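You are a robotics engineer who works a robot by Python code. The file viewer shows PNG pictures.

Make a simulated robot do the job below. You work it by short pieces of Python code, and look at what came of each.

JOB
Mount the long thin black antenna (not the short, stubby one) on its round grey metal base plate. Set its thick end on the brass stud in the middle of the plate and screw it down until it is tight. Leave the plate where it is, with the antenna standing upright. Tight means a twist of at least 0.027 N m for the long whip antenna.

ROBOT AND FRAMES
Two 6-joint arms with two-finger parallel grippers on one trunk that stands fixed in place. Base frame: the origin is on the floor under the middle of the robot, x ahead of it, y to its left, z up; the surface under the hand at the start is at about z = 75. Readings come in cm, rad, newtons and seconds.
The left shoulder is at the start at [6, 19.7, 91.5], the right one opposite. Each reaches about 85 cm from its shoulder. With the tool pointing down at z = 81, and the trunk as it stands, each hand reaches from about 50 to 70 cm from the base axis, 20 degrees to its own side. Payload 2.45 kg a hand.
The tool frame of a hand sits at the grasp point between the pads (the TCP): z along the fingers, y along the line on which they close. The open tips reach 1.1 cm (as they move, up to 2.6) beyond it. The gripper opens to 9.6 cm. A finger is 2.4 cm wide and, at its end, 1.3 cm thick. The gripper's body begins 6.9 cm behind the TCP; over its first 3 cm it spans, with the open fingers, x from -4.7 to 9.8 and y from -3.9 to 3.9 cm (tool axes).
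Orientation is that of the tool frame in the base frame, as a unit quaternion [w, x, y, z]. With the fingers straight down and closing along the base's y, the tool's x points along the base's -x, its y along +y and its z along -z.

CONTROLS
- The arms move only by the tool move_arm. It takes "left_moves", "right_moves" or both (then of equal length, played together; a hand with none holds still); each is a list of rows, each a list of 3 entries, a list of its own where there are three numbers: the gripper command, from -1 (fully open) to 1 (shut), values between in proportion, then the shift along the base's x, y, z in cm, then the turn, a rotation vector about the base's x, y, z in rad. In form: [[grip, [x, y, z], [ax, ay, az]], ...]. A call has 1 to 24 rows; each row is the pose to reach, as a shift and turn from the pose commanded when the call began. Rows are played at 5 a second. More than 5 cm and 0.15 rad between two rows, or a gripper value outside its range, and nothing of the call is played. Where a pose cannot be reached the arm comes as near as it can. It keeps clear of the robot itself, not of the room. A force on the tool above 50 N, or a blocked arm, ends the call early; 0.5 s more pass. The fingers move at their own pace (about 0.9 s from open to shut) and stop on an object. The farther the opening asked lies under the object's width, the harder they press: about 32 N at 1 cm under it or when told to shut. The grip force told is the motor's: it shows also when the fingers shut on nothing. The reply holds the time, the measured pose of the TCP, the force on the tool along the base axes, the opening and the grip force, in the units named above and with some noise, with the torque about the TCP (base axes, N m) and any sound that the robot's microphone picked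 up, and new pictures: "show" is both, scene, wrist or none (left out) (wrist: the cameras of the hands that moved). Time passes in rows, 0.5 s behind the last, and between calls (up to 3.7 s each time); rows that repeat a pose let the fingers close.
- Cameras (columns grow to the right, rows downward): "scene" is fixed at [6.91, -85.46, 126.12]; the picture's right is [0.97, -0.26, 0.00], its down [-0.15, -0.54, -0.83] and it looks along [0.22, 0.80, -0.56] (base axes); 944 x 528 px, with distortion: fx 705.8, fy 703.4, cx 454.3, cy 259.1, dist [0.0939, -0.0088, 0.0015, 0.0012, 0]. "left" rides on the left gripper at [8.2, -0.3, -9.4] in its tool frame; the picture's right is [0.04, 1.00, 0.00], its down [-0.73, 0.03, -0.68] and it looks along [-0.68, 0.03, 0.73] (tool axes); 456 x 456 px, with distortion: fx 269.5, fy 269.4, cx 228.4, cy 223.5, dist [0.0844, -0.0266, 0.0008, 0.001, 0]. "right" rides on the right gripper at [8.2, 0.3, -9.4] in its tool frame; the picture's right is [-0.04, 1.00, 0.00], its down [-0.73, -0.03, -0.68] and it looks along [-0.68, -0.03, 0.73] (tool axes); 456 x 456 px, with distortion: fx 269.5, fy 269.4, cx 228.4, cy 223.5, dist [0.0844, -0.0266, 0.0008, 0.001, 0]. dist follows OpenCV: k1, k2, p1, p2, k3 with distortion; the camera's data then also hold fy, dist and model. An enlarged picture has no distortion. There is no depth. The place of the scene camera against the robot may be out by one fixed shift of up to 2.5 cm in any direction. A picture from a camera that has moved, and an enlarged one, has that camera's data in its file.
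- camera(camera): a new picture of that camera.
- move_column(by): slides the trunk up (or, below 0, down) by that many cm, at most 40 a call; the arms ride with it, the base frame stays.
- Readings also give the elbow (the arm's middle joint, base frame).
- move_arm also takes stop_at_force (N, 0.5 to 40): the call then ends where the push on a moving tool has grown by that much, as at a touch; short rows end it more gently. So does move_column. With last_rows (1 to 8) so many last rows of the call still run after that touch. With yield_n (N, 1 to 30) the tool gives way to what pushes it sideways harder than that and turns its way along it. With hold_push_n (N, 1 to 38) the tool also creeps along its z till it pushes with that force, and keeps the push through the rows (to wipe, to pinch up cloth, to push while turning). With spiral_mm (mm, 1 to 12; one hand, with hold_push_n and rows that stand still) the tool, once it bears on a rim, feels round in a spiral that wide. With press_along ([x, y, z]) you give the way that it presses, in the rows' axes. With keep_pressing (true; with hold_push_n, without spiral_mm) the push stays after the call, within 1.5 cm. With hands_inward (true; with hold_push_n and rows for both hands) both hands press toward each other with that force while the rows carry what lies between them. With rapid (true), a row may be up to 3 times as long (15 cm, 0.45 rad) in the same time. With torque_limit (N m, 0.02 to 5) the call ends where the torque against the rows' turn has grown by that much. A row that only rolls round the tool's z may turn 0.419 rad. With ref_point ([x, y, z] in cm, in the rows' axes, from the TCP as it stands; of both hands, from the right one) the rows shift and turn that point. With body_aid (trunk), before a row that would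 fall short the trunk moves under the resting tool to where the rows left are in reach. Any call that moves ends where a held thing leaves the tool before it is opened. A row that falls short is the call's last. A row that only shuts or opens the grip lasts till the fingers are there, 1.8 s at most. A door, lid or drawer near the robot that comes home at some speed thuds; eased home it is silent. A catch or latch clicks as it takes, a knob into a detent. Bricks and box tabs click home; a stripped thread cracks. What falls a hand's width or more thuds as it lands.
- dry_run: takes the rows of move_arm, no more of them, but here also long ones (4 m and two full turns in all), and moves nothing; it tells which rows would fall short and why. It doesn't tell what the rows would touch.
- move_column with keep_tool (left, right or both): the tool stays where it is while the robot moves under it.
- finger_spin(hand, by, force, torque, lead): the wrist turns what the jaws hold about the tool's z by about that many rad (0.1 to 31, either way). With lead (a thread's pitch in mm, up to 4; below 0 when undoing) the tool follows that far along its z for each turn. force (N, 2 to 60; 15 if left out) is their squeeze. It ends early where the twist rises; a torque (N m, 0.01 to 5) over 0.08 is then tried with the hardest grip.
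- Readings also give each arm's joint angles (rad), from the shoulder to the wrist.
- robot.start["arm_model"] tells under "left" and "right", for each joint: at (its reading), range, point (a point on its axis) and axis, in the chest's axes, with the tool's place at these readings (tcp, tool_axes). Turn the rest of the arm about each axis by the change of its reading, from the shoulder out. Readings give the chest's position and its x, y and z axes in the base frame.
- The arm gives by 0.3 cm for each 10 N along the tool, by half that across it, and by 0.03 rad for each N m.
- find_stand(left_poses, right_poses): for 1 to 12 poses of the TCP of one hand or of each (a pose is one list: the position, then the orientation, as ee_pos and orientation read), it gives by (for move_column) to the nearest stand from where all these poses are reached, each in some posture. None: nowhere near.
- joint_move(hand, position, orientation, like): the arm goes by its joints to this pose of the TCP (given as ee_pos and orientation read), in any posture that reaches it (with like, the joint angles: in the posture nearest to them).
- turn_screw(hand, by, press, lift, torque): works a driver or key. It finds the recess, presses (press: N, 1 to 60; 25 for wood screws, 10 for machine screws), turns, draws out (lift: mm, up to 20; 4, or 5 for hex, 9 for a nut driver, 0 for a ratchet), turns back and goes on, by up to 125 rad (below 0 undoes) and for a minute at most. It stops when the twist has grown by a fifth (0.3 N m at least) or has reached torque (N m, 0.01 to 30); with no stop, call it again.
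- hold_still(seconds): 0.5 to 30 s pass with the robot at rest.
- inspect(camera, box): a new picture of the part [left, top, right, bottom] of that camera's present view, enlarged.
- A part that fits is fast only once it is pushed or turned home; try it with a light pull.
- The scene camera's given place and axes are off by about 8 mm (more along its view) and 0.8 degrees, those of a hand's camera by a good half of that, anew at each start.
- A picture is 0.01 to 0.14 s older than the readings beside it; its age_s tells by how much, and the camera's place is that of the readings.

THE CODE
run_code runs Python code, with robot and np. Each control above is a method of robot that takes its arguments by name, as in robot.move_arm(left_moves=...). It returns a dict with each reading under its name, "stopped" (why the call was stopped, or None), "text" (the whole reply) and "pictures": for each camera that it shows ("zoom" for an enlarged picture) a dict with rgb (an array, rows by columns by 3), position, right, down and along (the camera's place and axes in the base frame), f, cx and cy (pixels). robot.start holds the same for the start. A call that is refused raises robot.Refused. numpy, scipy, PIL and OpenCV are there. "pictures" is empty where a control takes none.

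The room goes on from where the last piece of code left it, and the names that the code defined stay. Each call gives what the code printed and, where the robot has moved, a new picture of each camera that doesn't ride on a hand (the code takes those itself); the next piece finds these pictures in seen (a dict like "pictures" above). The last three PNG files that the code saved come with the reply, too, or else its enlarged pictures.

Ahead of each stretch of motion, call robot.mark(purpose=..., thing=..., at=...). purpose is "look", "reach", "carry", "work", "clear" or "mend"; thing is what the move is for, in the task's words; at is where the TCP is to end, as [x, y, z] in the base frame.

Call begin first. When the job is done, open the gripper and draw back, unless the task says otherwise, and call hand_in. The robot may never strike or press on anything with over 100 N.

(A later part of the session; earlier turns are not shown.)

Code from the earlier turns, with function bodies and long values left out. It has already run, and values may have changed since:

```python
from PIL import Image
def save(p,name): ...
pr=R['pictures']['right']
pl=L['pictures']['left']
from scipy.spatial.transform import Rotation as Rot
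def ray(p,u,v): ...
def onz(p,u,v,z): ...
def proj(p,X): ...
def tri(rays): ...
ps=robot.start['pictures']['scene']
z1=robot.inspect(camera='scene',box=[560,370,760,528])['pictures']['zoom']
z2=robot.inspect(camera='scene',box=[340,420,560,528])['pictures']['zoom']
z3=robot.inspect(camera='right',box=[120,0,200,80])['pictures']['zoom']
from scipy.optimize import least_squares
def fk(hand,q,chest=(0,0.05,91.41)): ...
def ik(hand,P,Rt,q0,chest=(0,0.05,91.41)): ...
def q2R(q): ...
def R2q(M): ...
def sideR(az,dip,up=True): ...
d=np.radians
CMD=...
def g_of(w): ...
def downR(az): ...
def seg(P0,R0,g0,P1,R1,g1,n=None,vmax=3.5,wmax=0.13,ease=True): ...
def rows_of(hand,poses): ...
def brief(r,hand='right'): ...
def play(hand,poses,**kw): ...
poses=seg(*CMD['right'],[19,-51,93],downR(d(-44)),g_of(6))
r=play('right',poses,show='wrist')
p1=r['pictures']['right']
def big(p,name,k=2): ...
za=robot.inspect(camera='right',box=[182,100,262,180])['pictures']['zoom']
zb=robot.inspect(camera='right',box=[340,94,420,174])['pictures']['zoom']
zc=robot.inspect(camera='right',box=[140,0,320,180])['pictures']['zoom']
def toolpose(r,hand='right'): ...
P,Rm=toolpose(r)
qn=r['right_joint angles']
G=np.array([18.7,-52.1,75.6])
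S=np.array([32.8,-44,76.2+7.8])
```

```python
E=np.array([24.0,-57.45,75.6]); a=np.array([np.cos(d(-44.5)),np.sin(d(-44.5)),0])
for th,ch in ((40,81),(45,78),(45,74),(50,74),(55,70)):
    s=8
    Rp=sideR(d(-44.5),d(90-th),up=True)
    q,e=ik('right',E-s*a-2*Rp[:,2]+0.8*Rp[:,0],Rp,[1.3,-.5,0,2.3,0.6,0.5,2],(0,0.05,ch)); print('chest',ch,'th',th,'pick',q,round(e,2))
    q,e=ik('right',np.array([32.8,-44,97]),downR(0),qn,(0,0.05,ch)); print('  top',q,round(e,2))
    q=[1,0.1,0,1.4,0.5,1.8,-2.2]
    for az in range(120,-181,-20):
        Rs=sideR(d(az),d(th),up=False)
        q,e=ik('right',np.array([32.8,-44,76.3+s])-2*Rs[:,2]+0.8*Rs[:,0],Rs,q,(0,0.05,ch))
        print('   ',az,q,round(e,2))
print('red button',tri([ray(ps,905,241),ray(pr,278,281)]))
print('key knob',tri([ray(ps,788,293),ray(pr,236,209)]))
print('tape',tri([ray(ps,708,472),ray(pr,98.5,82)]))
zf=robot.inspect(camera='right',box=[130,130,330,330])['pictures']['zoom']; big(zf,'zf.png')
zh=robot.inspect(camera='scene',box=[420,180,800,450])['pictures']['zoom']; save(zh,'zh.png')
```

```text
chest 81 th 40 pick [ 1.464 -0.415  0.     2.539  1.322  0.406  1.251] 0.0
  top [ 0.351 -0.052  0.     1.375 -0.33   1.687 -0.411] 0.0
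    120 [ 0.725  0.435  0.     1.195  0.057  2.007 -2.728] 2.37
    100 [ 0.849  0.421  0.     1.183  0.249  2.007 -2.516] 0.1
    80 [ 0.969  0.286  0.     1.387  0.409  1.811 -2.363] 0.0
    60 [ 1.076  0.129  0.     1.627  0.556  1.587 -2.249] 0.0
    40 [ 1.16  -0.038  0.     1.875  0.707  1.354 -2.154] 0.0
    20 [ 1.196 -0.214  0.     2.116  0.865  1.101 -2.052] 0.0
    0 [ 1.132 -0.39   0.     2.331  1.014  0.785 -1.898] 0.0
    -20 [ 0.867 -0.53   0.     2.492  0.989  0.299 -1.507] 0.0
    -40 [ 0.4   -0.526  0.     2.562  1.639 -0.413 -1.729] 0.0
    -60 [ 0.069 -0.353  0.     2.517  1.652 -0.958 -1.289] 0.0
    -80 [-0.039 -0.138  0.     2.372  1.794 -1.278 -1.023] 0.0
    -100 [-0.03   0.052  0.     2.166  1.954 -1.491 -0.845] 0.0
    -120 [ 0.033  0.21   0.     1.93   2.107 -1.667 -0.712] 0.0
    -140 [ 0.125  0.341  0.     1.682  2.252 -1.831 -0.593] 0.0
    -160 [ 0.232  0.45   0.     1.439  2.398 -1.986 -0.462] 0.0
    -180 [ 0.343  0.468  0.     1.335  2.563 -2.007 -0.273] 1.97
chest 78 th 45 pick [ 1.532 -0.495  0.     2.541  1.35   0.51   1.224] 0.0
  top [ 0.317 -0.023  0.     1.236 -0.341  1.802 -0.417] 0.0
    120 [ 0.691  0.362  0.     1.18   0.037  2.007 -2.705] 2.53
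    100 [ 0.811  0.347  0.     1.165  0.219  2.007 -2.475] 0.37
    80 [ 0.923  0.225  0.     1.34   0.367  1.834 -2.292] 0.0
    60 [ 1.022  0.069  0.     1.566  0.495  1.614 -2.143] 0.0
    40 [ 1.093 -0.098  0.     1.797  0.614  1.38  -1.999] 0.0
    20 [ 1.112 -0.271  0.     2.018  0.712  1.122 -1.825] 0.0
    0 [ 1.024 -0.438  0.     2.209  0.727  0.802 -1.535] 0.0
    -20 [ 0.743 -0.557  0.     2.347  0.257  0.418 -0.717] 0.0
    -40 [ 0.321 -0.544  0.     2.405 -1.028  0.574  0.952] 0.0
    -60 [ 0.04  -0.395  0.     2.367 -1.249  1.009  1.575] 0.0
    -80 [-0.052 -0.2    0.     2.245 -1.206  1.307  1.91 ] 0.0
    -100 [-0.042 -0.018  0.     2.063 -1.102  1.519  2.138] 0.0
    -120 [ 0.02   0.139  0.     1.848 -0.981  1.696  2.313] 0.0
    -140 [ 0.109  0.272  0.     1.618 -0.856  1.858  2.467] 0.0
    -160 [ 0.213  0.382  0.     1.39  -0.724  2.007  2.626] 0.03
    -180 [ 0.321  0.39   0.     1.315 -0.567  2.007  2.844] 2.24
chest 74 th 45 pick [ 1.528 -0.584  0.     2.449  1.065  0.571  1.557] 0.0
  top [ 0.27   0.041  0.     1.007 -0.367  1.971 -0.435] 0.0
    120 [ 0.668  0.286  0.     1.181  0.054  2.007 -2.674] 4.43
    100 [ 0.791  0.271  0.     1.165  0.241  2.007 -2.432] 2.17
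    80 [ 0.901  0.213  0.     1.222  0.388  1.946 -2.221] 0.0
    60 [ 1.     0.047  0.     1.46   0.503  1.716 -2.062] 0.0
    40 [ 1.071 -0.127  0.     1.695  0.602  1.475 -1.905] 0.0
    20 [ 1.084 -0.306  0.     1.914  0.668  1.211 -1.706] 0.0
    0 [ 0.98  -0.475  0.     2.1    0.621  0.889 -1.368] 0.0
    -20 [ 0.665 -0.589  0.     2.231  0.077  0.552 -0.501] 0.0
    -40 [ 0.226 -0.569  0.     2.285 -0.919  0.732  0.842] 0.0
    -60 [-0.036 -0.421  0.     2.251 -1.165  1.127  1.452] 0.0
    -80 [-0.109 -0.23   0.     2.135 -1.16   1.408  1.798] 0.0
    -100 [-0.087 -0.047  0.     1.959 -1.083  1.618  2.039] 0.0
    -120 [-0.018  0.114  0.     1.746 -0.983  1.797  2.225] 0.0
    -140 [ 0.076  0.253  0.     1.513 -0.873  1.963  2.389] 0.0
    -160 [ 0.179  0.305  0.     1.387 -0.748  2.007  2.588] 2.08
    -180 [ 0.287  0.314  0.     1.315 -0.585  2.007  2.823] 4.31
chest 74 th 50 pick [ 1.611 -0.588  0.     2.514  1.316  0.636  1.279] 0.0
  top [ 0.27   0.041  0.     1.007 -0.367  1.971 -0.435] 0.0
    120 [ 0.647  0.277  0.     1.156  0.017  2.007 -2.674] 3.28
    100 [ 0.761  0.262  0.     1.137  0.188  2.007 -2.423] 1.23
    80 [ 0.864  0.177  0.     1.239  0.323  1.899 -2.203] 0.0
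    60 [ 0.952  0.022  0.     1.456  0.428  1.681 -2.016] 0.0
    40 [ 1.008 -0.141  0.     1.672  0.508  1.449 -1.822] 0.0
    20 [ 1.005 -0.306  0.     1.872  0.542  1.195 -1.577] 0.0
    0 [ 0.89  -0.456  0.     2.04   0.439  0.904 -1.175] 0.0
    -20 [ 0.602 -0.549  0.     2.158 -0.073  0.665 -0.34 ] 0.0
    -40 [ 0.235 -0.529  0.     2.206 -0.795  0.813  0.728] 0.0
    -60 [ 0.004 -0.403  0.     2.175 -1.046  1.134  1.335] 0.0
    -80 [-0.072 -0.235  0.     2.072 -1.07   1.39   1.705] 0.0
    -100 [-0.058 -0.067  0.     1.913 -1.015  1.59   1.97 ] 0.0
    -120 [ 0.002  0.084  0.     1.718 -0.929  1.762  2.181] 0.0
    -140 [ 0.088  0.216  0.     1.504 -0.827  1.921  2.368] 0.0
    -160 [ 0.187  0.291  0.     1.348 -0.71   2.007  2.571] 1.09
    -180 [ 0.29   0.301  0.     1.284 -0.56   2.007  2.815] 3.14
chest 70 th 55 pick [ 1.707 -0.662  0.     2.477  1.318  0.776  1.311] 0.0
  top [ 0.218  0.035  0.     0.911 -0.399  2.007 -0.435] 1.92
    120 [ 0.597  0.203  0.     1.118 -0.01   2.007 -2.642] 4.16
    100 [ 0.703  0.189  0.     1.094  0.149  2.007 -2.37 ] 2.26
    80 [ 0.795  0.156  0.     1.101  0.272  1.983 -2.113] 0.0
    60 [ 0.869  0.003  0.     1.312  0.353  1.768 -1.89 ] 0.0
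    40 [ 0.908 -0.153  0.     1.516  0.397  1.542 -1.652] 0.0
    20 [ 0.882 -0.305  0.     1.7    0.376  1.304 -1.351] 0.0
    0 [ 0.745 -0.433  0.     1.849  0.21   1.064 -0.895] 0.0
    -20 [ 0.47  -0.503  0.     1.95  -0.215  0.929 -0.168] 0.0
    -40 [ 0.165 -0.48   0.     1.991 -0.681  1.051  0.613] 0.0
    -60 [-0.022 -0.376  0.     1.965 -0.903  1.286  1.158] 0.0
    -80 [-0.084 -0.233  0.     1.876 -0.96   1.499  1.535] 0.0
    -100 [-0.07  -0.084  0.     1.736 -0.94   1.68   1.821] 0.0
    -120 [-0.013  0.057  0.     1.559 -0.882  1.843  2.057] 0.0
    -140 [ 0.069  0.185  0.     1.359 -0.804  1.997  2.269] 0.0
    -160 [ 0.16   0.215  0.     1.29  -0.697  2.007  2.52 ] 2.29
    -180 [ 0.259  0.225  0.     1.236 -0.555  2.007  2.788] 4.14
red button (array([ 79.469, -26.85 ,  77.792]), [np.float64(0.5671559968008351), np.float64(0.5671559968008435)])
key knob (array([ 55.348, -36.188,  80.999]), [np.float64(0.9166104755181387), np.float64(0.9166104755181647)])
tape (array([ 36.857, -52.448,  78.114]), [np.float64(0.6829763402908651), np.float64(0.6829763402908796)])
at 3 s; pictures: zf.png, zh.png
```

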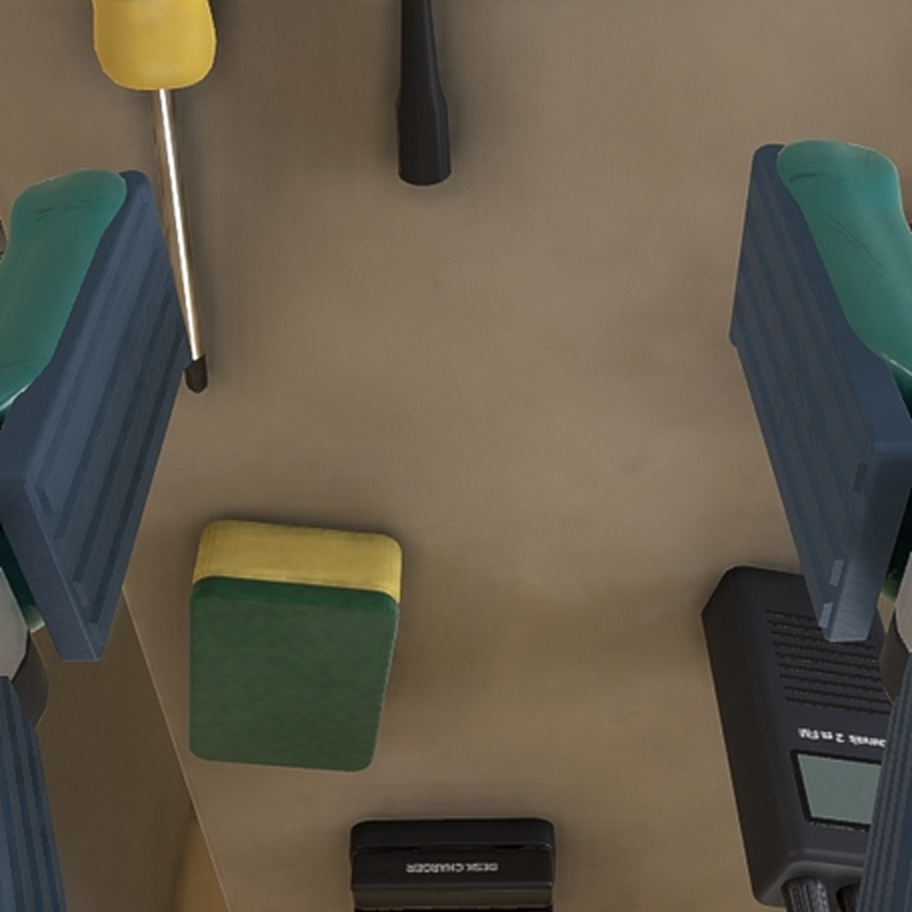

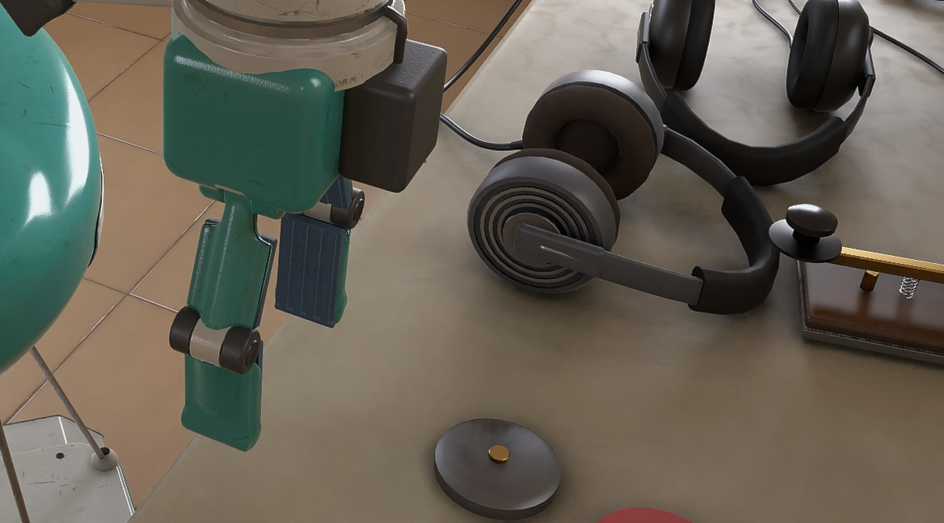

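```python
TH=d(45)
Rp=sideR(d(-44.5),np.pi/2-TH,up=True)
Pg=E-8*a-2*Rp[:,2]+0.8*Rp[:,0]; print(Pg)
ps_=[list(Pg)+R2q(Rp)]
for az in (40,0,-40,-80,-120):
    Rs=sideR(d(az),TH,up=False); ps_.append(list(np.array([32.8,-44,84.3])-2*Rs[:,2]+0.8*Rs[:,0])+R2q(Rs))
for az in (-150,0,120): ps_.append([32.8,-44,97]+R2q(downR(d(az))))
ps_=[[float(x) for x in p] for p in ps_]
print(robot.find_stand(right_poses=ps_)['text'])
# joint path of the approach at chest 77
ch=(0,0.05,77.0); q=qn
P0,R0,_=CMD['right']; Ppre=Pg+np.array([0,0,5.])
lat=np.cross([0,0,1],a)
for t in np.linspace(0,1,13):
    Rt=Rot.from_rotvec(-lat*TH*t).as_matrix()@downR(d(-44-180.5*t))
    q,e=ik('right',P0+(Ppre-P0)*t,Rt,q,ch); print(round(t,2),q,round(e,2),fk('right',q,ch)[2][3])
print(Rot.from_matrix(Rt@Rp.T).as_rotvec())
print('cable',onz(ps,583,235,75.5),onz(ps,625,190,75.5),onz(pl,200,86,75.5),onz(pl,280,145,75.5),onz(pr,420,119,75.5))
print('cup',tri([ray(ps,628,303),ray(pr,268,110)]))
```

```text
[ 17.689 -51.248  77.58 ]
by: None
0.0 [ 0.898 -0.243  0.     1.465 -0.216  1.641 -0.176] 0.0 [  3.068 -27.698 109.721]
0.08 [ 0.924 -0.293  0.     1.55  -0.197  1.536  0.07 ] 0.0 [  2.17  -26.302 109.943]
0.17 [ 0.954 -0.34   0.     1.634 -0.173  1.431  0.31 ] 0.0 [  1.414 -24.881 110.103]
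0.25 [ 0.989 -0.386  0.     1.717 -0.144  1.325  0.542] 0.0 [  0.824 -23.441 110.213]
0.33 [ 1.029 -0.429  0.     1.798 -0.108  1.219  0.764] 0.0 [  0.423 -21.991 110.282]
0.42 [ 1.074 -0.469  0.     1.877 -0.061  1.114  0.973] 0.0 [  0.236 -20.551 110.321]
0.5 [ 1.125 -0.506  0.     1.956  0.001  1.01   1.166] 0.0 [  0.285 -19.146 110.337]
0.58 [ 1.183 -0.54   0.     2.033  0.083  0.909  1.337] 0.0 [  0.585 -17.815 110.34 ]
0.67 [ 1.245 -0.568  0.     2.109  0.19   0.815  1.48 ] 0.0 [  1.139 -16.607 110.336]
0.75 [ 1.312 -0.592  0.     2.184  0.33   0.732  1.588] 0.0 [  1.929 -15.581 110.331]
0.83 [ 1.383 -0.608  0.     2.257  0.508  0.666  1.655] 0.0 [  2.915 -14.802 110.331]
0.92 [ 1.454 -0.617  0.     2.328  0.722  0.625  1.684] 0.0 [  4.032 -14.335 110.344]
1.0 [ 1.525 -0.618  0.     2.398  0.957  0.614  1.688] 0.0 [  5.193 -14.238 110.375]
[-0.  0.  0.]
cable [ 44.975 -11.341  75.5  ] [56.203 -1.104 75.5  ] [ 44.633 -11.274  75.5  ] [51.282 -1.051 75.5  ] [ 43.547 -10.104  75.5  ]
cup (array([ 39.973, -31.928,  79.956]), [np.float64(0.5636487082293753), np.float64(0.5636487082293908)])
at 3 s; pictures: scene
```

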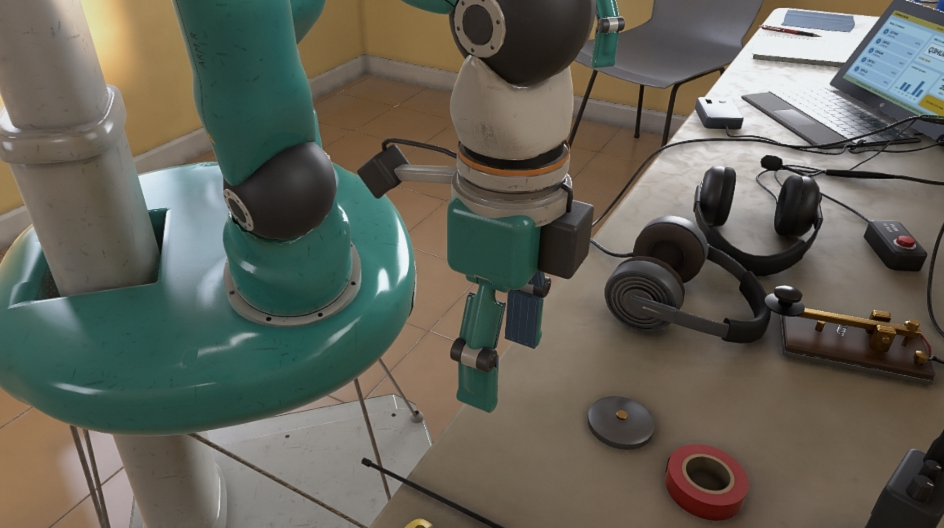

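```python
for p in ps_: print(np.round(p,2),robot.find_stand(right_poses=[p])['text'])
def pl7(P,Rm): return [float(x) for x in list(P)+R2q(Rm)]
for th in (0,20,30,35,40,45):
    Rq=sideR(d(-44.5),d(90-th),up=True)
    print(th,robot.find_stand(right_poses=[pl7(E-8*a-2*Rq[:,2]+0.8*Rq[:,0],Rq)])['text'])
```

```text
[ 17.69 -51.25  77.58   0.14   0.86  -0.35   0.35] by: None
[ 31.28 -45.27  85.15   0.36  -0.32   0.87   0.13] by: 0.0
[ 30.82 -44.    85.15   0.38  -0.     0.92   0.  ] by: 0.0
[ 31.28 -42.73  85.15   0.36   0.32   0.87  -0.13] by: -10.0
[ 32.46 -42.05  85.15   0.29   0.59   0.71  -0.25] by: 0.0
[ 33.79 -42.29  85.15   0.19   0.8    0.46  -0.33] by: 0.0
[ 32.8  -44.    97.     0.     0.97   0.26   0.  ] by: 0.0
[ 32.8 -44.   97.    0.    0.    1.    0. ] by: 0.0
[ 32.8  -44.    97.     0.     0.87  -0.5    0.  ] by: 0.0
0 by: 0.0
20 by: 0.0
30 by: 0.0
35 by: -10.0
40 by: -10.0
45 by: None
at 3 s; pictures: scene
```

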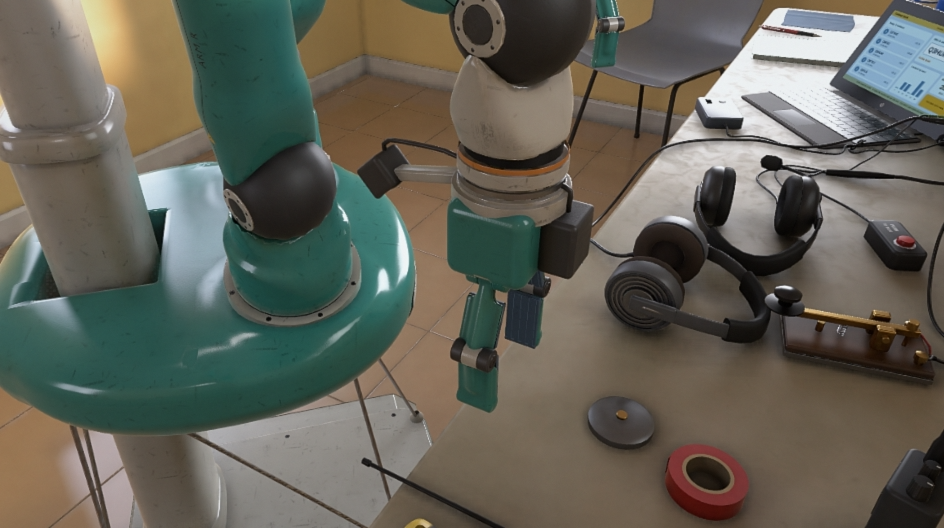

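```python
def plan(th,dz,s=8):
    th=d(th); up=np.array([0,0,dz]); out=[(P0+up,R0,0)]
    Rp=sideR(d(-44.5),np.pi/2-th,up=True); Pg=E-s*a-2*Rp[:,2]+0.8*Rp[:,0]
    for t in (.25,.5,.75,1):
        out.append((P0+(Pg+[0,0,5]-P0)*t+up,Rot.from_rotvec(-lat*th*t).as_matrix()@downR(d(-44-180.5*t)),0))
    out.append((Pg+up,Rp,0)); out.append((Pg+up-[0,0,0.7],Rp,0))
    return out
for th in (38,40,42,45):
    for dz in (12,15,17):
        print(th,dz,robot.dry_run(right_moves=rows_of('right',plan(th,dz)))['text'])
```

```text
38 12 right hand would fall short: row 5, 6, 7 (row 5: joint 6 at its end (1 is at the shoulder); short by 0.3 cm and 0.506 rad; another posture of the arm reaches the last pose; with body_aid the robot looks for a place from which the rows are in reach)
38 15 right hand would fall short: row 5, 6, 7 (row 5: joint 6 at its end (1 is at the shoulder); short by 0.4 cm and 0.471 rad; another posture of the arm reaches the last pose; with body_aid the robot looks for a place from which the rows are in reach)
38 17 right hand would fall short: row 5, 6, 7 (row 5: joint 6 at its end (1 is at the shoulder); short by 0.4 cm and 0.471 rad; another posture of the arm reaches the last pose; with body_aid the robot looks for a place from which the rows are in reach)
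40 12 right hand would fall short: row 5, 6, 7 (row 5: joint 6 at its end (1 is at the shoulder); short by 0.3 cm and 0.541 rad; another posture of the arm reaches the last pose; with body_aid the robot looks for a place from which the rows are in reach)
40 15 right hand would fall short: row 5, 6, 7 (row 5: joint 6 at its end (1 is at the shoulder); short by 0.3 cm and 0.506 rad; another posture of the arm reaches the last pose; with body_aid the robot looks for a place from which the rows are in reach)
40 17 right hand would fall short: row 5, 6, 7 (row 5: the arm would meet the robot's body; short by 0.3 cm and 0.593 rad; another posture of the arm reaches the last pose; with body_aid the robot looks for a place from which the rows are in reach)
42 12 right hand would fall short: row 5, 6, 7 (row 5: joint 6 at its end (1 is at the shoulder); short by 0.3 cm and 0.541 rad; another posture of the arm reaches the last pose; with body_aid the robot looks for a place from which the rows are in reach)
42 15 right hand would fall short: row 5, 6, 7 (row 5: the arm would meet the robot's body; short by 0.2 cm and 0.628 rad; another posture of the arm reaches the last pose; with body_aid the robot looks for a place from which the rows are in reach)
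42 17 right hand would fall short: row 5, 6, 7 (row 5: the arm would meet the robot's body; short by 0.3 cm and 0.681 rad; another posture of the arm reaches the last pose; with body_aid the robot looks for a place from which the rows are in reach)
45 12 right hand would fall short: row 5, 6, 7 (row 5: joint 6 at its end (1 is at the shoulder); short by 0.4 cm and 0.559 rad; the last pose is in reach with the trunk moved by -5.0 cm; with body_aid the robot looks for a place from which the rows are in reach)
45 15 right hand would fall short: row 5, 6, 7 (row 5: the arm would meet the robot's body; short by 0.3 cm and 0.75 rad; another posture of the arm reaches the last pose; with body_aid the robot looks for a place from which the rows are in reach)
45 17 right hand would fall short: row 5, 6, 7 (row 5: the arm would meet the robot's body; short by 0.3 cm and 0.768 rad; another posture of the arm reaches the last pose; with body_aid the robot looks for a place from which the rows are in reach)
at 3 s; pictures: scene
```

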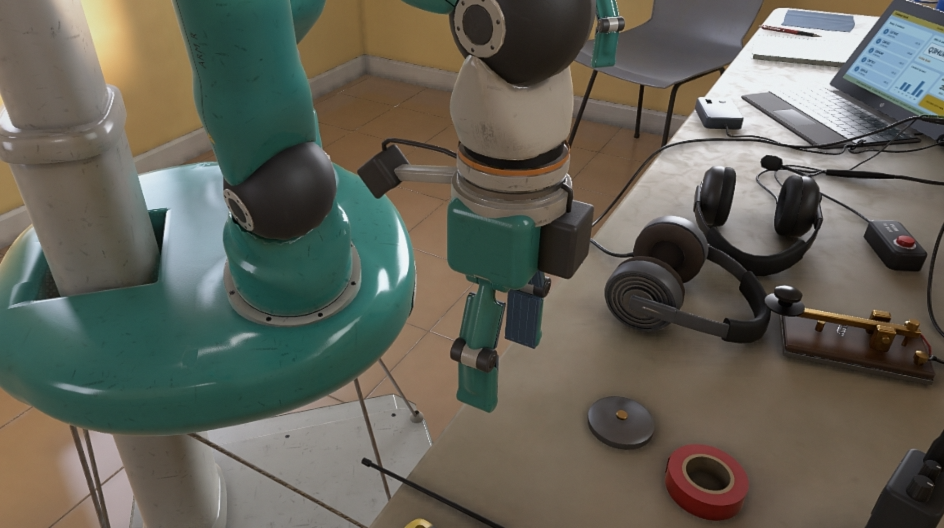

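```python
def rows_of(hand,poses):
    Pc,Rc,_=CMD[hand]; out=[]; prev=np.zeros(3)
    for P,Rm,g in poses:
        rv=Rot.from_matrix(Rm@Rc.T).as_rotvec(); n=np.linalg.norm(rv)
        if n>1e-6:
            rv=min([rv/n*(n+2*np.pi*k) for k in (-2,-1,0,1)],key=lambda v:np.linalg.norm(v-prev))
        prev=rv; out.append([float(g),[float(x) for x in (P-Pc)],[float(x) for x in rv]])
    return out
for th in (40,42,45):
    for dz in (12,15,17):
        print(th,dz,robot.dry_run(right_moves=rows_of('right',plan(th,dz)))['text'])
for th,c in ((40,76.4),(42,76.4)):
    q=[1,0.1,0,1.4,0.5,1.8,-2.2]
    for az in range(40,-121,-10):
        Rs=sideR(d(az),d(th),up=False)
        q,e=ik('right',np.array([32.8,-44,76.3+8])-2*Rs[:,2]+0.8*Rs[:,0],Rs,q,(0,0.05,c))
        print(th,az,q,round(e,2))
```

```text
40 12 every row is in reach
40 15 every row is in reach
40 17 right hand would fall short: row 5 (row 5: the arm would meet the robot's body; short by 0.6 cm and 0.175 rad; another posture of the arm reaches the last pose; with body_aid the robot looks for a place from which the rows are in reach)
42 12 every row is in reach
42 15 right hand would fall short: row 5 (row 5: the arm would meet the robot's body; short by 0.4 cm and 0.122 rad; another posture of the arm reaches the last pose; with body_aid the robot looks for a place from which the rows are in reach)
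42 17 right hand would fall short: row 5 (row 5: the arm would meet the robot's body; short by 1.1 cm and 0.349 rad; another posture of the arm reaches the last pose; with body_aid the robot looks for a place from which the rows are in reach)
45 12 right hand would fall short: row 7 (row 7: joint 3 at its end (1 is at the shoulder); short by 0.7 cm and 0.0 rad; the last pose is in reach with the trunk moved by -5.0 cm; with body_aid the robot looks for a place from which the rows are in reach)
45 15 right hand would fall short: row 5 (row 5: the arm would meet the robot's body; short by 1.1 cm and 0.349 rad; another posture of the arm reaches the last pose; with body_aid the robot looks for a place from which the rows are in reach)
45 17 right hand would fall short: row 5, 6, 7 (row 5: the arm would meet the robot's body; short by 1.8 cm and 0.611 rad; another posture of the arm reaches the last pose; with body_aid the robot looks for a place from which the rows are in reach)
40 40 [ 1.138 -0.09   0.     1.778  0.692  1.454 -2.041] 0.0
40 30 [ 1.163 -0.182  0.     1.9    0.754  1.327 -1.977] 0.0
40 20 [ 1.171 -0.275  0.     2.016  0.81   1.192 -1.903] 0.0
40 10 [ 1.152 -0.369  0.     2.124  0.854  1.04  -1.806] 0.0
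40 0 [ 1.093 -0.46   0.     2.222  0.869  0.859 -1.67 ] 0.0
40 -10 [ 0.976 -0.541  0.     2.306  0.809  0.638 -1.447] 0.0
40 -20 [ 0.786 -0.599  0.     2.372  0.491  0.39  -0.954] 0.0
40 -30 [ 0.535 -0.618  0.     2.417 -0.545  0.316  0.266] 0.0
40 -40 [ 0.285 -0.588  0.     2.436 -1.163  0.563  1.077] 0.0
40 -50 [ 0.095 -0.514  0.     2.428 -1.314  0.842  1.428] 0.0
40 -60 [-0.022 -0.415  0.     2.395 -1.34   1.066  1.654] 0.0
40 -70 [-0.084 -0.306  0.     2.338 -1.317  1.24   1.825] 0.0
40 -80 [-0.106 -0.199  0.     2.261 -1.272  1.377  1.962] 0.0
40 -90 [-0.103 -0.098  0.     2.169 -1.216  1.492  2.075] 0.0
40 -100 [-0.083 -0.004  0.     2.065 -1.156  1.594  2.169] 0.0
40 -110 [-0.051  0.083  0.     1.952 -1.093  1.687  2.251] 0.0
40 -120 [-0.011  0.162  0.     1.833 -1.03   1.775  2.324] 0.0
42 40 [ 1.118 -0.099  0.     1.77   0.66   1.439 -2.01 ] 0.0
42 30 [ 1.14  -0.189  0.     1.888  0.716  1.312 -1.938] 0.0
42 20 [ 1.144 -0.281  0.     2.001  0.765  1.177 -1.853] 0.0
42 10 [ 1.121 -0.372  0.     2.106  0.798  1.025 -1.744] 0.0
42 0 [ 1.059 -0.459  0.     2.2    0.796  0.847 -1.589] 0.0
42 -10 [ 0.941 -0.535  0.     2.281  0.705  0.635 -1.335] 0.0
42 -20 [ 0.756 -0.59   0.     2.344  0.347  0.417 -0.803] 0.0
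42 -30 [ 0.518 -0.606  0.     2.387 -0.529  0.373  0.257] 0.0
42 -40 [ 0.284 -0.576  0.     2.405 -1.081  0.591  1.   ] 0.0
42 -50 [ 0.104 -0.507  0.     2.398 -1.249  0.847  1.364] 0.0
42 -60 [-0.01  -0.413  0.     2.366 -1.288  1.06   1.601] 0.0
42 -70 [-0.071 -0.31   0.     2.311 -1.276  1.229  1.78 ] 0.0
42 -80 [-0.095 -0.206  0.     2.238 -1.238  1.364  1.923] 0.0
42 -90 [-0.093 -0.108  0.     2.149 -1.188  1.478  2.041] 0.0
42 -100 [-0.075 -0.015  0.     2.049 -1.131  1.579  2.141] 0.0
42 -110 [-0.044  0.07   0.     1.939 -1.071  1.672  2.228] 0.0
42 -120 [-0.005  0.148  0.     1.823 -1.01   1.759  2.306] 0.0
at 3 s; pictures: scene
```

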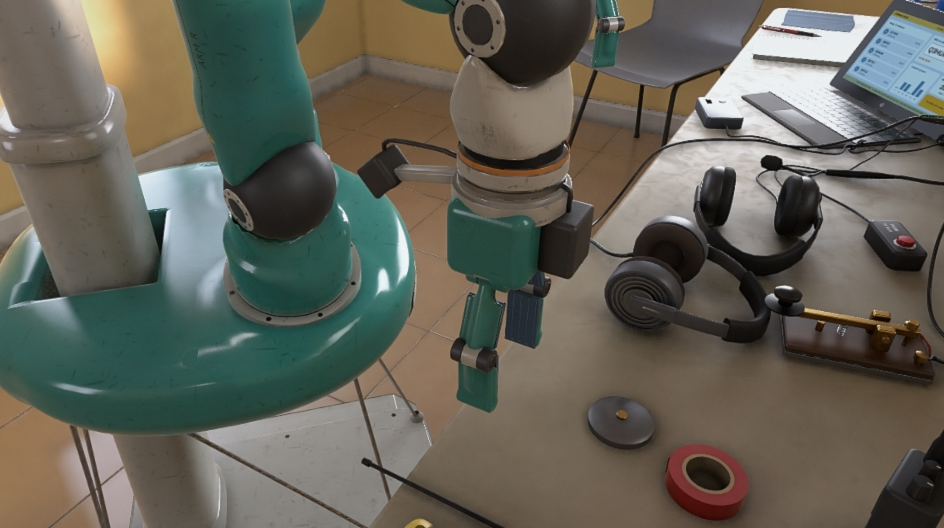

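```python
PICS={'r0':pr,'r1':p1,'z3':z3,'za':za,'zb':zb,'zc':zc,'zf':zf,'z1':z1,'z2':z2,'zh':zh}
r1=r
TH=d(40); Rp=sideR(d(-44.5),np.pi/2-TH,up=True); Pg=E-8*a-2*Rp[:,2]+0.8*Rp[:,0]; Ppre=Pg+[0,0,3.5]
robot.mark(purpose='reach',thing='long thin black antenna',at=[float(x) for x in Pg])
r=robot.move_column(by=-14,keep_tool='right'); brief(r); print(r['left_ee_pos'])
CMD['right'][:2]=toolpose(r); CMD['left'][:2]=toolpose(r,'left')
P0,R0,g0=CMD['right']
poses=[]
for i in range(1,25):
    t=i/24; s=t-0.06*np.sin(2*np.pi*t)/(2*np.pi)
    poses.append((P0+(Ppre-P0)*s,Rot.from_rotvec(-lat*TH*s).as_matrix()@downR(d(-44-180.5*s)),g0+(g_of(2.2)-g0)*min(1,2*t)))
rows=rows_of('right',poses); rv=np.array([[0,0,0]]+[x[2] for x in rows]); print(np.linalg.norm(np.diff(rv,axis=0),axis=1).max())
t=robot.dry_run(right_moves=rows)['text']; print(t)
if t.startswith('every'):
    r=play('right',poses,show='wrist'); brief(r); r2=r
    p2=r['pictures']['right']; big(p2,'r2.png')
```

```text
stopped: None t 5.8
  ee_pos [18.87, -51.33, 93.44]
  orientation [0.0, 0.374, 0.927, 0.002]
  wrist_force [-0.2, 0.2, 0.5]
  ft_torque [-0.01, -0.01, -0.03]
  grip_width 6.01
  grip_force 0.0
  joint angles [0.909, -0.239, 0.0, 1.45, -0.208, 1.651, -0.188]
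  elbow [3.08, -27.75, 109.79]
  chest [0.08, -0.02, 77.41]
[43.12, -8.13, 85.48]
0.14309321968786323
right hand would fall short: row 21, 22, 23, 24 (row 21: the arm would meet the robot's body; short by 0.6 cm and 0.157 rad; the last pose is in reach with the trunk moved by 5.0 cm; with body_aid the robot looks for a place from which the rows are in reach)
at 6 s; pictures: scene
```

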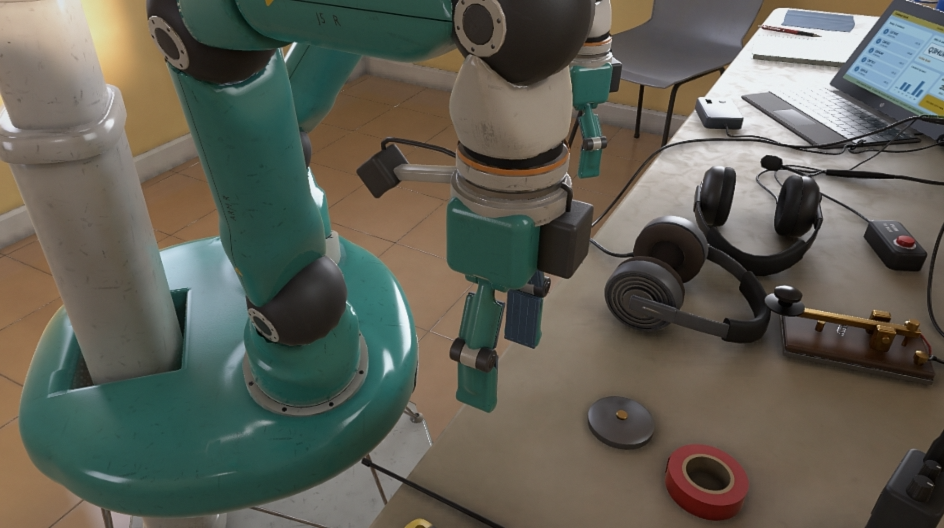

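```python
def approach(th,s=8,h=3.0,bulge=3,fw=0):
    th=d(th); Rp=sideR(d(-44.5),np.pi/2-th,up=True); Pg=E-s*a-2*Rp[:,2]+0.8*Rp[:,0]; Ppre=Pg+[0,0,h]+fw*a
    poses=[]
    for i in range(1,25):
        t=i/24; u=t-0.06*np.sin(2*np.pi*t)/(2*np.pi)
        poses.append((P0+(Ppre-P0)*u+a*bulge*np.sin(np.pi*u),Rot.from_rotvec(-lat*th*u).as_matrix()@downR(d(-44-180.5*u)),g0+(g_of(2.2)-g0)*min(1,2*t)))
    return poses,Pg,Rp
for th in (40,38,36,34):
    for s,h,b,fw in ((8,3,3,0),(7.5,2.5,3,1.5)):
        po,Pg_,Rp_=approach(th,s,h,b,fw)
        po=po[3:]+[(Pg_,Rp_,0),(Pg_-[0,0,.5],Rp_,0)]
        print(th,s,h,b,fw,robot.dry_run(right_moves=rows_of('right',po))['text'])
```

```text
40 8 3 3 0 every row is in reach
40 7.5 2.5 3 1.5 every row is in reach
38 8 3 3 0 every row is in reach
38 7.5 2.5 3 1.5 every row is in reach
36 8 3 3 0 every row is in reach
36 7.5 2.5 3 1.5 every row is in reach
34 8 3 3 0 every row is in reach
34 7.5 2.5 3 1.5 every row is in reach
at 6 s; pictures: scene
```

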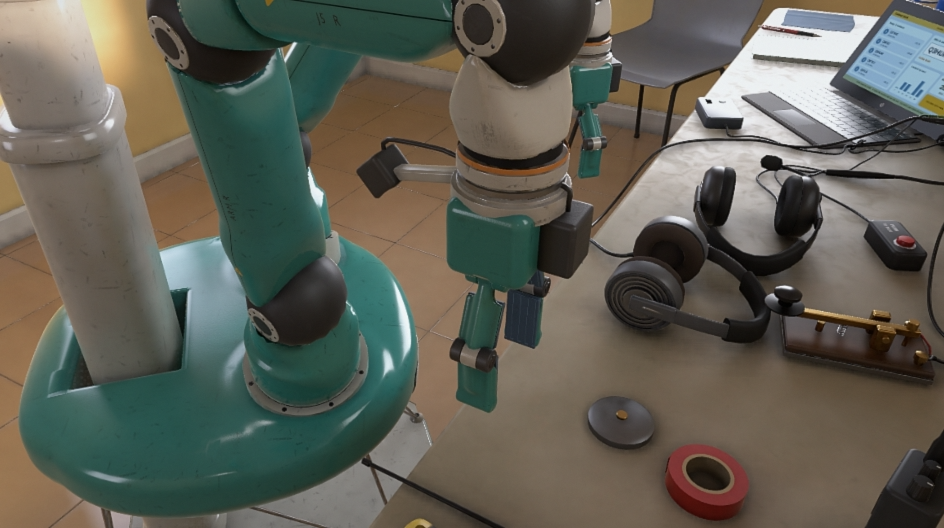

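```python
poses,Pg,Rp=approach(40,7.6,3,3,0.6)
t=robot.dry_run(right_moves=rows_of('right',poses))['text']; print(t)
if t.startswith('every'):
    robot.mark(purpose='reach',thing='long thin black antenna',at=[float(x) for x in Pg])
    r=play('right',poses,show='wrist'); brief(r); r2=r; print(CMD['right'][0],np.array(R2q(CMD['right'][1])))
    p2=r['pictures']['right']; big(p2,'r2.png')
    zs=robot.inspect(camera='scene',box=[340,380,600,528])['pictures']['zoom']; save(zs,'zs.png')
```

```text
every row is in reach
stopped: None t 10.9
  ee_pos [18.44, -51.83, 80.58]
  orientation [0.127, 0.869, -0.357, 0.318]
  wrist_force [-1.2, -0.1, 0.2]
  ft_torque [0.06, 0.01, -0.01]
  grip_width 2.19
  grip_force 0.1
  joint angles [1.419, -0.546, 0.0, 2.377, 0.789, 0.525, 1.871]
  elbow [3.83, -16.65, 110.7]
  chest [0.09, -0.02, 77.41]
  right joints allow a turn about the tool's z of [1.047, -4.887]
[ 18.527 -52.072  80.646] [ 0.13   0.87  -0.356  0.317]
at 11 s; pictures: scene, r2.png, zs.png
```

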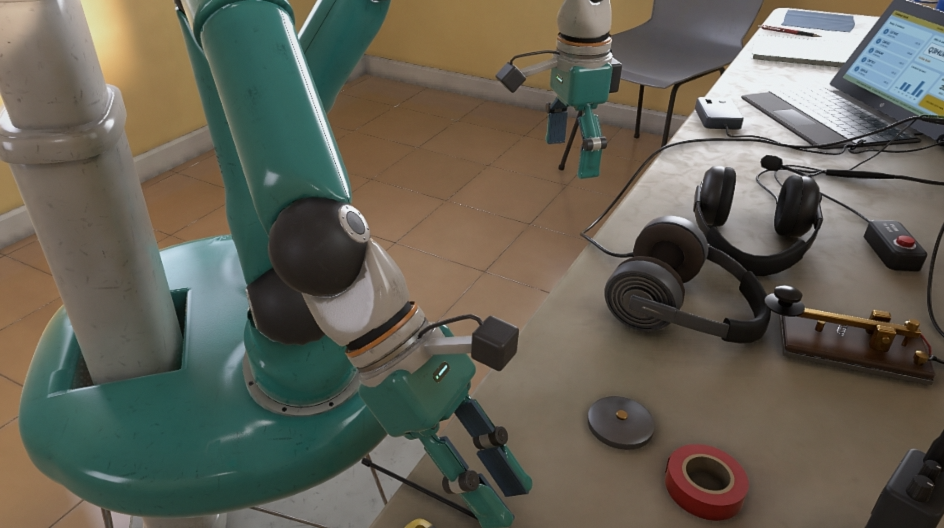

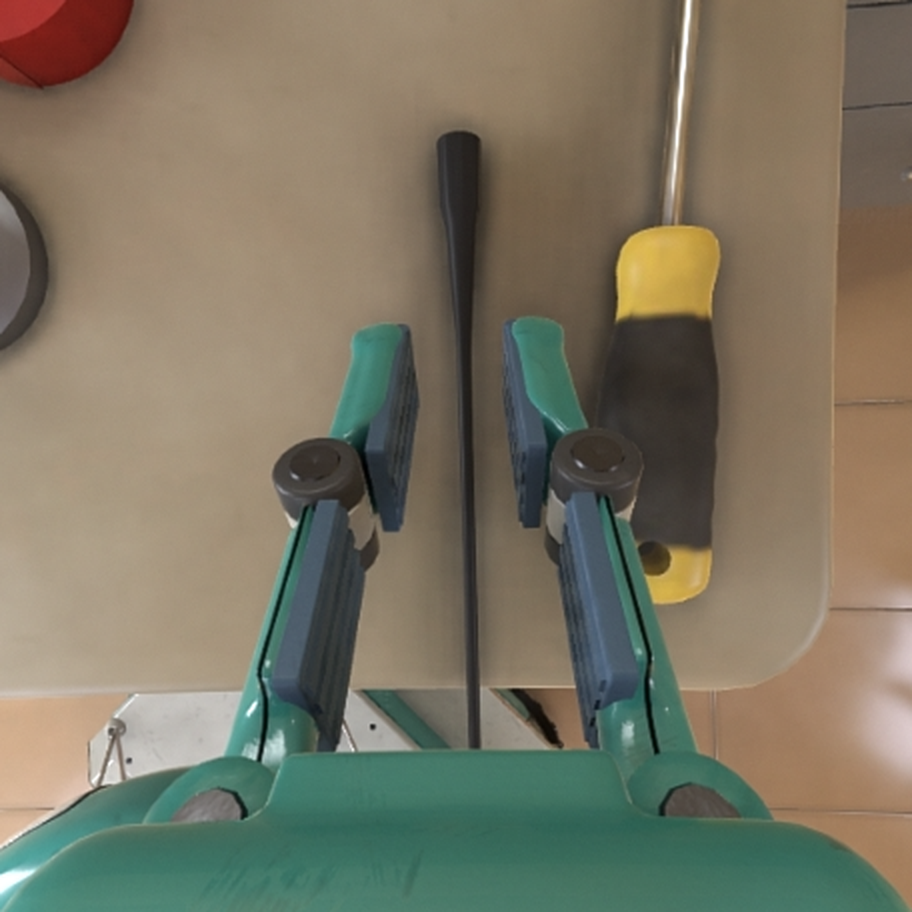

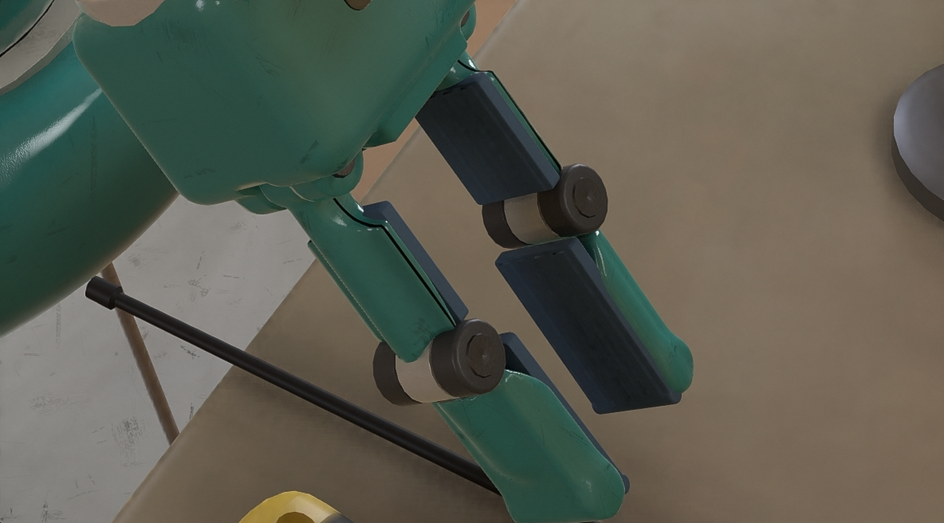

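```python
zd=robot.inspect(camera='right',box=[170,55,290,175])['pictures']['zoom']; big(zd,'zd.png')
ze=robot.inspect(camera='right',box=[170,150,290,270])['pictures']['zoom']; big(ze,'ze.png')
print(p2['position'],zd['position'],ze['position'])
print('end',tri([ray(za,467.5/2,766/2),ray(p2,458.5/2,141/2)]))
print('cyl',tri([ray(za,460/2,605/2),ray(p2,459/2,203/2)]))
print('hole',tri([ray(p1,302/2,94/2),ray(p2,653/2,557/2)]))
```

```text
[ 18.22 -52.35  93.23] [ 18.22 -52.35  93.23] [ 18.22 -52.35  93.23]
end (array([ 27.835, -61.408,  66.561]), [np.float64(0.1380467575982093), np.float64(0.13804675759819376)])
cyl (array([ 25.246, -58.782,  68.938]), [np.float64(0.08914019827996994), np.float64(0.08914019827997051)])
hole (array([ 11.835, -52.926,  77.138]), [np.float64(0.20124703416506026), np.float64(0.20124703416506357)])
at 11 s; pictures: zd.png, ze.png
```

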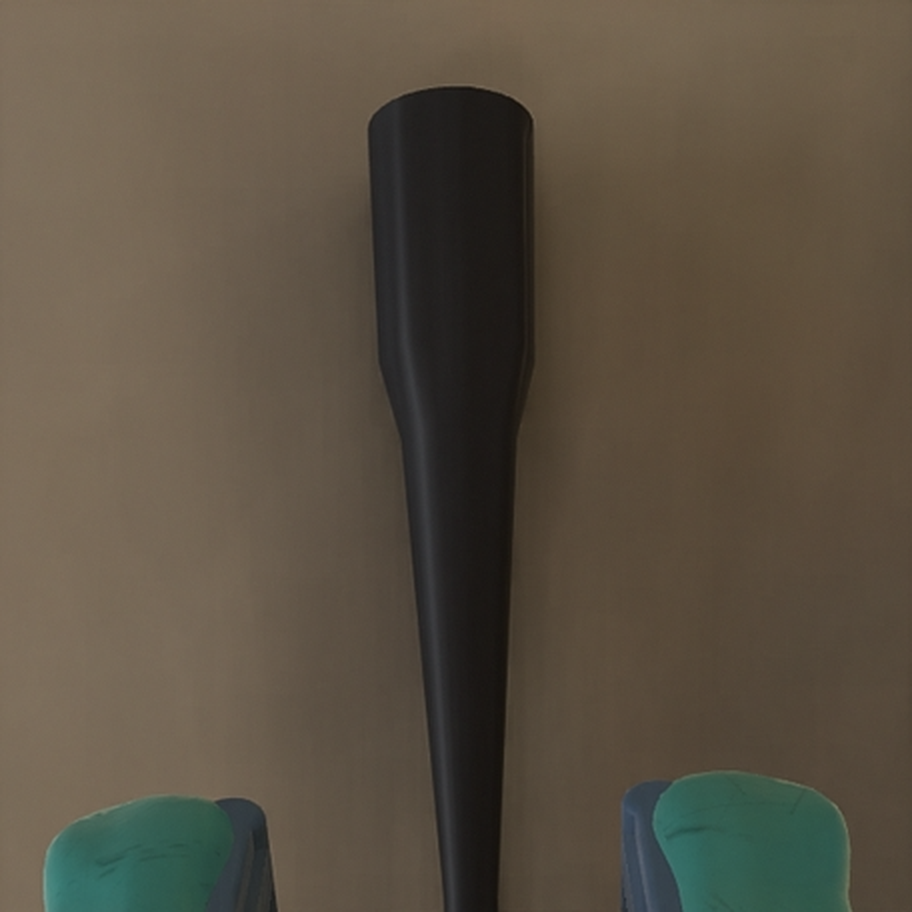

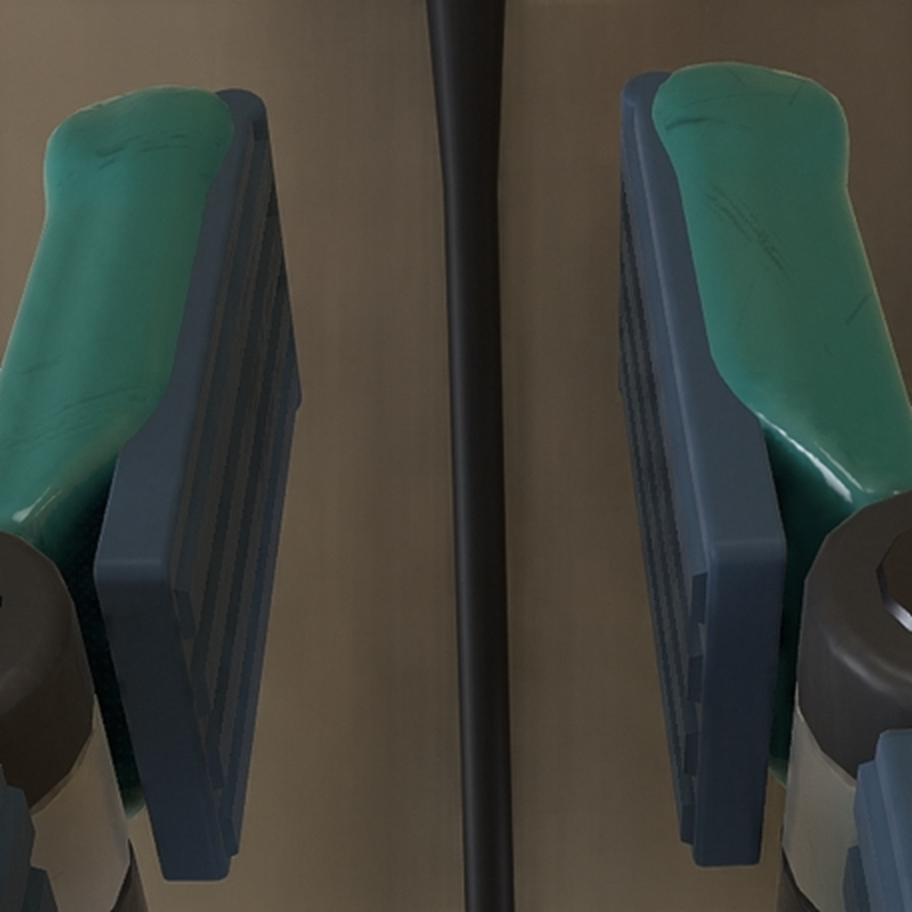

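```python
def corr(p,dl):
    B=np.stack([p['right'],p['down'],p['along']],1); U,_,Vt=np.linalg.svd(B); B=U@Vt
    B2=B@Rot.from_rotvec(dl[3:]).as_matrix(); o=dict(p)
    o['position']=np.array(p['position'])+B@dl[:3]; o['right'],o['down'],o['along']=B2.T
    return o
# (camera, station, picture, landmark, u, v, sigma px, tool pose if the landmark rides on the tool)
T1=toolpose(r1);T2=toolpose(r2)
OBS=[('h',0,z3,'stud',226,245,1.5,None),('h',1,zb,'stud',481/2,533/2,1.5,None),('s',None,z1,'stud',352,151,1.5,None),
 ('h',1,za,'eR',402/2,766/2,1,None),('h',1,za,'eL',533/2,763/2,1,None),('h',2,zd,'eL',368/2,130/2,1,None),('h',2,zd,'eR',534/2,126/2,1,None),
 ('h',1,za,'cR',395/2,607/2,1.5,None),('h',1,za,'cL',525/2,603/2,1.5,None),('h',2,zd,'cL',379/2,364/2,1.5,None),('h',2,zd,'cR',535/2,360/2,1.5,None),
 ('h',1,za,'neck',435/2,158/2,3,None),('h',2,ze,'neck',470/2,187/2,3,None),
 ('h',1,zc,'hole',64/2,242/2,2,None),('h',2,p2,'hole',653/2,557/2,1,None),('s',None,z2,'hole',345,521,5,None),
 ('h',0,pr,'tape',98.5,82,1,None),('s',None,z1,'tape',628,340,3,None),
 ('h',0,pr,'knob',236,209,1.5,None),('s',None,zh,'knob',812,217,4,None),
 ('h',0,pr,'btn',278,281,1.5,None),('s',None,ps,'btn',905,241,2,None),
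 # pad corners at opening 2.19 : A = -y finger
 ('h',2,ze,'A_tip_lo',301/2,402/2,2,T2),('h',2,ze,'B_tip_lo',619/2,390/2,2,T2),('s',2,zs,'A_tip_lo',595,414,3,T2),
 ('h',2,ze,'A_tip_hi',266/2,98/2,3,T2),('h',2,ze,'B_tip_hi',622/2,83/2,3,T2),('s',2,zs,'A_tip_hi',676,403,3,T2),
 ('h',2,ze,'A_root_hi',168/2,570/2,3,T2),('h',2,ze,'B_root_hi',707/2,550/2,3,T2),('s',2,zs,'A_root_hi',574,250,4,T2),
 ('h',2,ze,'A_root_lo',229/2,880/2,2,T2),('h',2,ze,'B_root_lo',694/2,866/2,2,T2),('s',2,zs,'A_root_lo',495,261,3,T2)]
def bundle(OBS,extra=None,verbose=True):
    names=list(dict.fromkeys(o[3] for o in OBS)); st=sorted({o[1] for o in OBS if o[1] is not None})
    X0=[]
    for n in names:
        rs=[]
        for o in OBS:
            if o[3]==n:
                oo,rr=ray(o[2],o[4],o[5])
                if o[7] is not None: oo=o[7][1].T@(oo-o[7][0]); rr=o[7][1].T@rr
                rs.append((oo,rr))
        ok=len(rs)>1 and min(rs[0][1]@x[1] for x in rs)<0.995
        X0.append(tri(rs)[0] if ok else rs[-1][0]+rs[-1][1]*16)
    def un(x): return x[:6],x[6:12],{s:x[12+6*i:18+6*i] for i,s in enumerate(st)},{n:x[12+6*len(st)+3*i:15+6*len(st)+3*i] for i,n in enumerate(names)}
    def f(x):
        h,s,S,L=un(x); res=[]
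        for c,k,p,n,u,v,sg,T in OBS:
            X=L[n] if T is None else T[0]+T[1]@L[n]
            pc=corr(p,s) if c=='s' else corr(p,h+(S[k] if T is None else 0))
            res+=list((proj(pc,X)[0]-[u,v])/sg)
        res+=list(h[:3]/0.3)+list(h[3:]/d(0.4))+list(s[:3]/1.3)+list(s[3:]/d(0.7))
        for k in st: res+=list(S[k][:3]/0.04)+list(S[k][3:]/0.002)
        if extra: res+=extra(L)
        return np.array(res)
    sol=least_squares(f,np.r_[np.zeros(12+6*len(st)),np.ravel(X0)],loss='soft_l1',f_scale=2,x_scale='jac')
    h,s,S,L=un(sol.x); sd=un(np.sqrt(np.diag(np.linalg.pinv(sol.jac.T@sol.jac))))
    if verbose:
        print('hand',h[:3],np.degrees(h[3:]),'sd',sd[0][:3],np.degrees(sd[0][3:])); print('scene',s[:3],np.degrees(s[3:]),'cost',sol.cost)
        for n in names: print(n,L[n],sd[3][n])
        print([(o[3],o[0],np.round(sol.fun[2*i:2*i+2],1)) for i,o in enumerate(OBS) if np.abs(sol.fun[2*i:2*i+2]).max()>1.8])
    return h,s,L
def ex1(L):
    o=[]
    for k in ('tip_lo','tip_hi','root_lo','root_hi'):
        A,B=L['A_'+k],L['B_'+k]; o+=list((A*[1,-1,1]-B)/0.02)+[(B[1]-1.12)/0.05]
    for k in ('tip','root'):
        o+=list((L['A_%s_lo'%k]*[-1,1,1]-L['A_%s_hi'%k])/0.03)
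    o+=[(L['A_tip_lo'][2]-2.55)/0.12]
    return o
H,SC,LM=bundle(OBS,ex1)
```

```text
hand [-0.107 -0.064  0.859] [-0.421 -0.125  0.177] sd [0.047 0.113 0.192] [0.293 0.212 0.166]
scene [-0.727  0.848  0.298] [-0.208  0.065 -0.355] cost 15.192044933392399
stud [ 33.544 -44.387  76.347] [0.13  0.077 0.23 ]
eR [ 23.863 -58.297  75.495] [0.265 0.291 0.755]
eL [ 24.841 -57.411  75.408] [0.274 0.236 0.693]
cR [ 22.49  -56.857  75.944] [0.168 0.181 0.55 ]
cL [ 23.411 -56.046  75.786] [0.183 0.155 0.535]
neck [ 20.004 -53.533  75.76 ] [0.099 0.091 0.415]
hole [ 12.51  -52.809  78.264] [0.083 0.068 0.184]
tape [ 37.111 -52.592  76.892] [0.164 0.119 0.27 ]
knob [ 55.395 -36.291  80.466] [0.533 0.283 0.548]
btn [ 78.658 -27.342  77.792] [1.154 0.554 0.827]
A_tip_lo [-1.216 -1.108  2.412] [0.032 0.022 0.113]
B_tip_lo [-1.216  1.115  2.412] [0.035 0.023 0.114]
A_tip_hi [ 1.207 -1.106  2.409] [0.031 0.024 0.115]
B_tip_hi [1.206 1.11  2.408] [0.034 0.025 0.117]
A_root_hi [ 1.179 -1.263 -1.826] [0.035 0.026 0.13 ]
B_root_hi [ 1.18   1.248 -1.825] [0.038 0.027 0.132]
A_root_lo [-1.173 -1.268 -1.829] [0.036 0.025 0.13 ]
B_root_lo [-1.171  1.263 -1.828] [0.04  0.025 0.131]
[]
at 11 s; pictures: none, as the robot has not moved
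```

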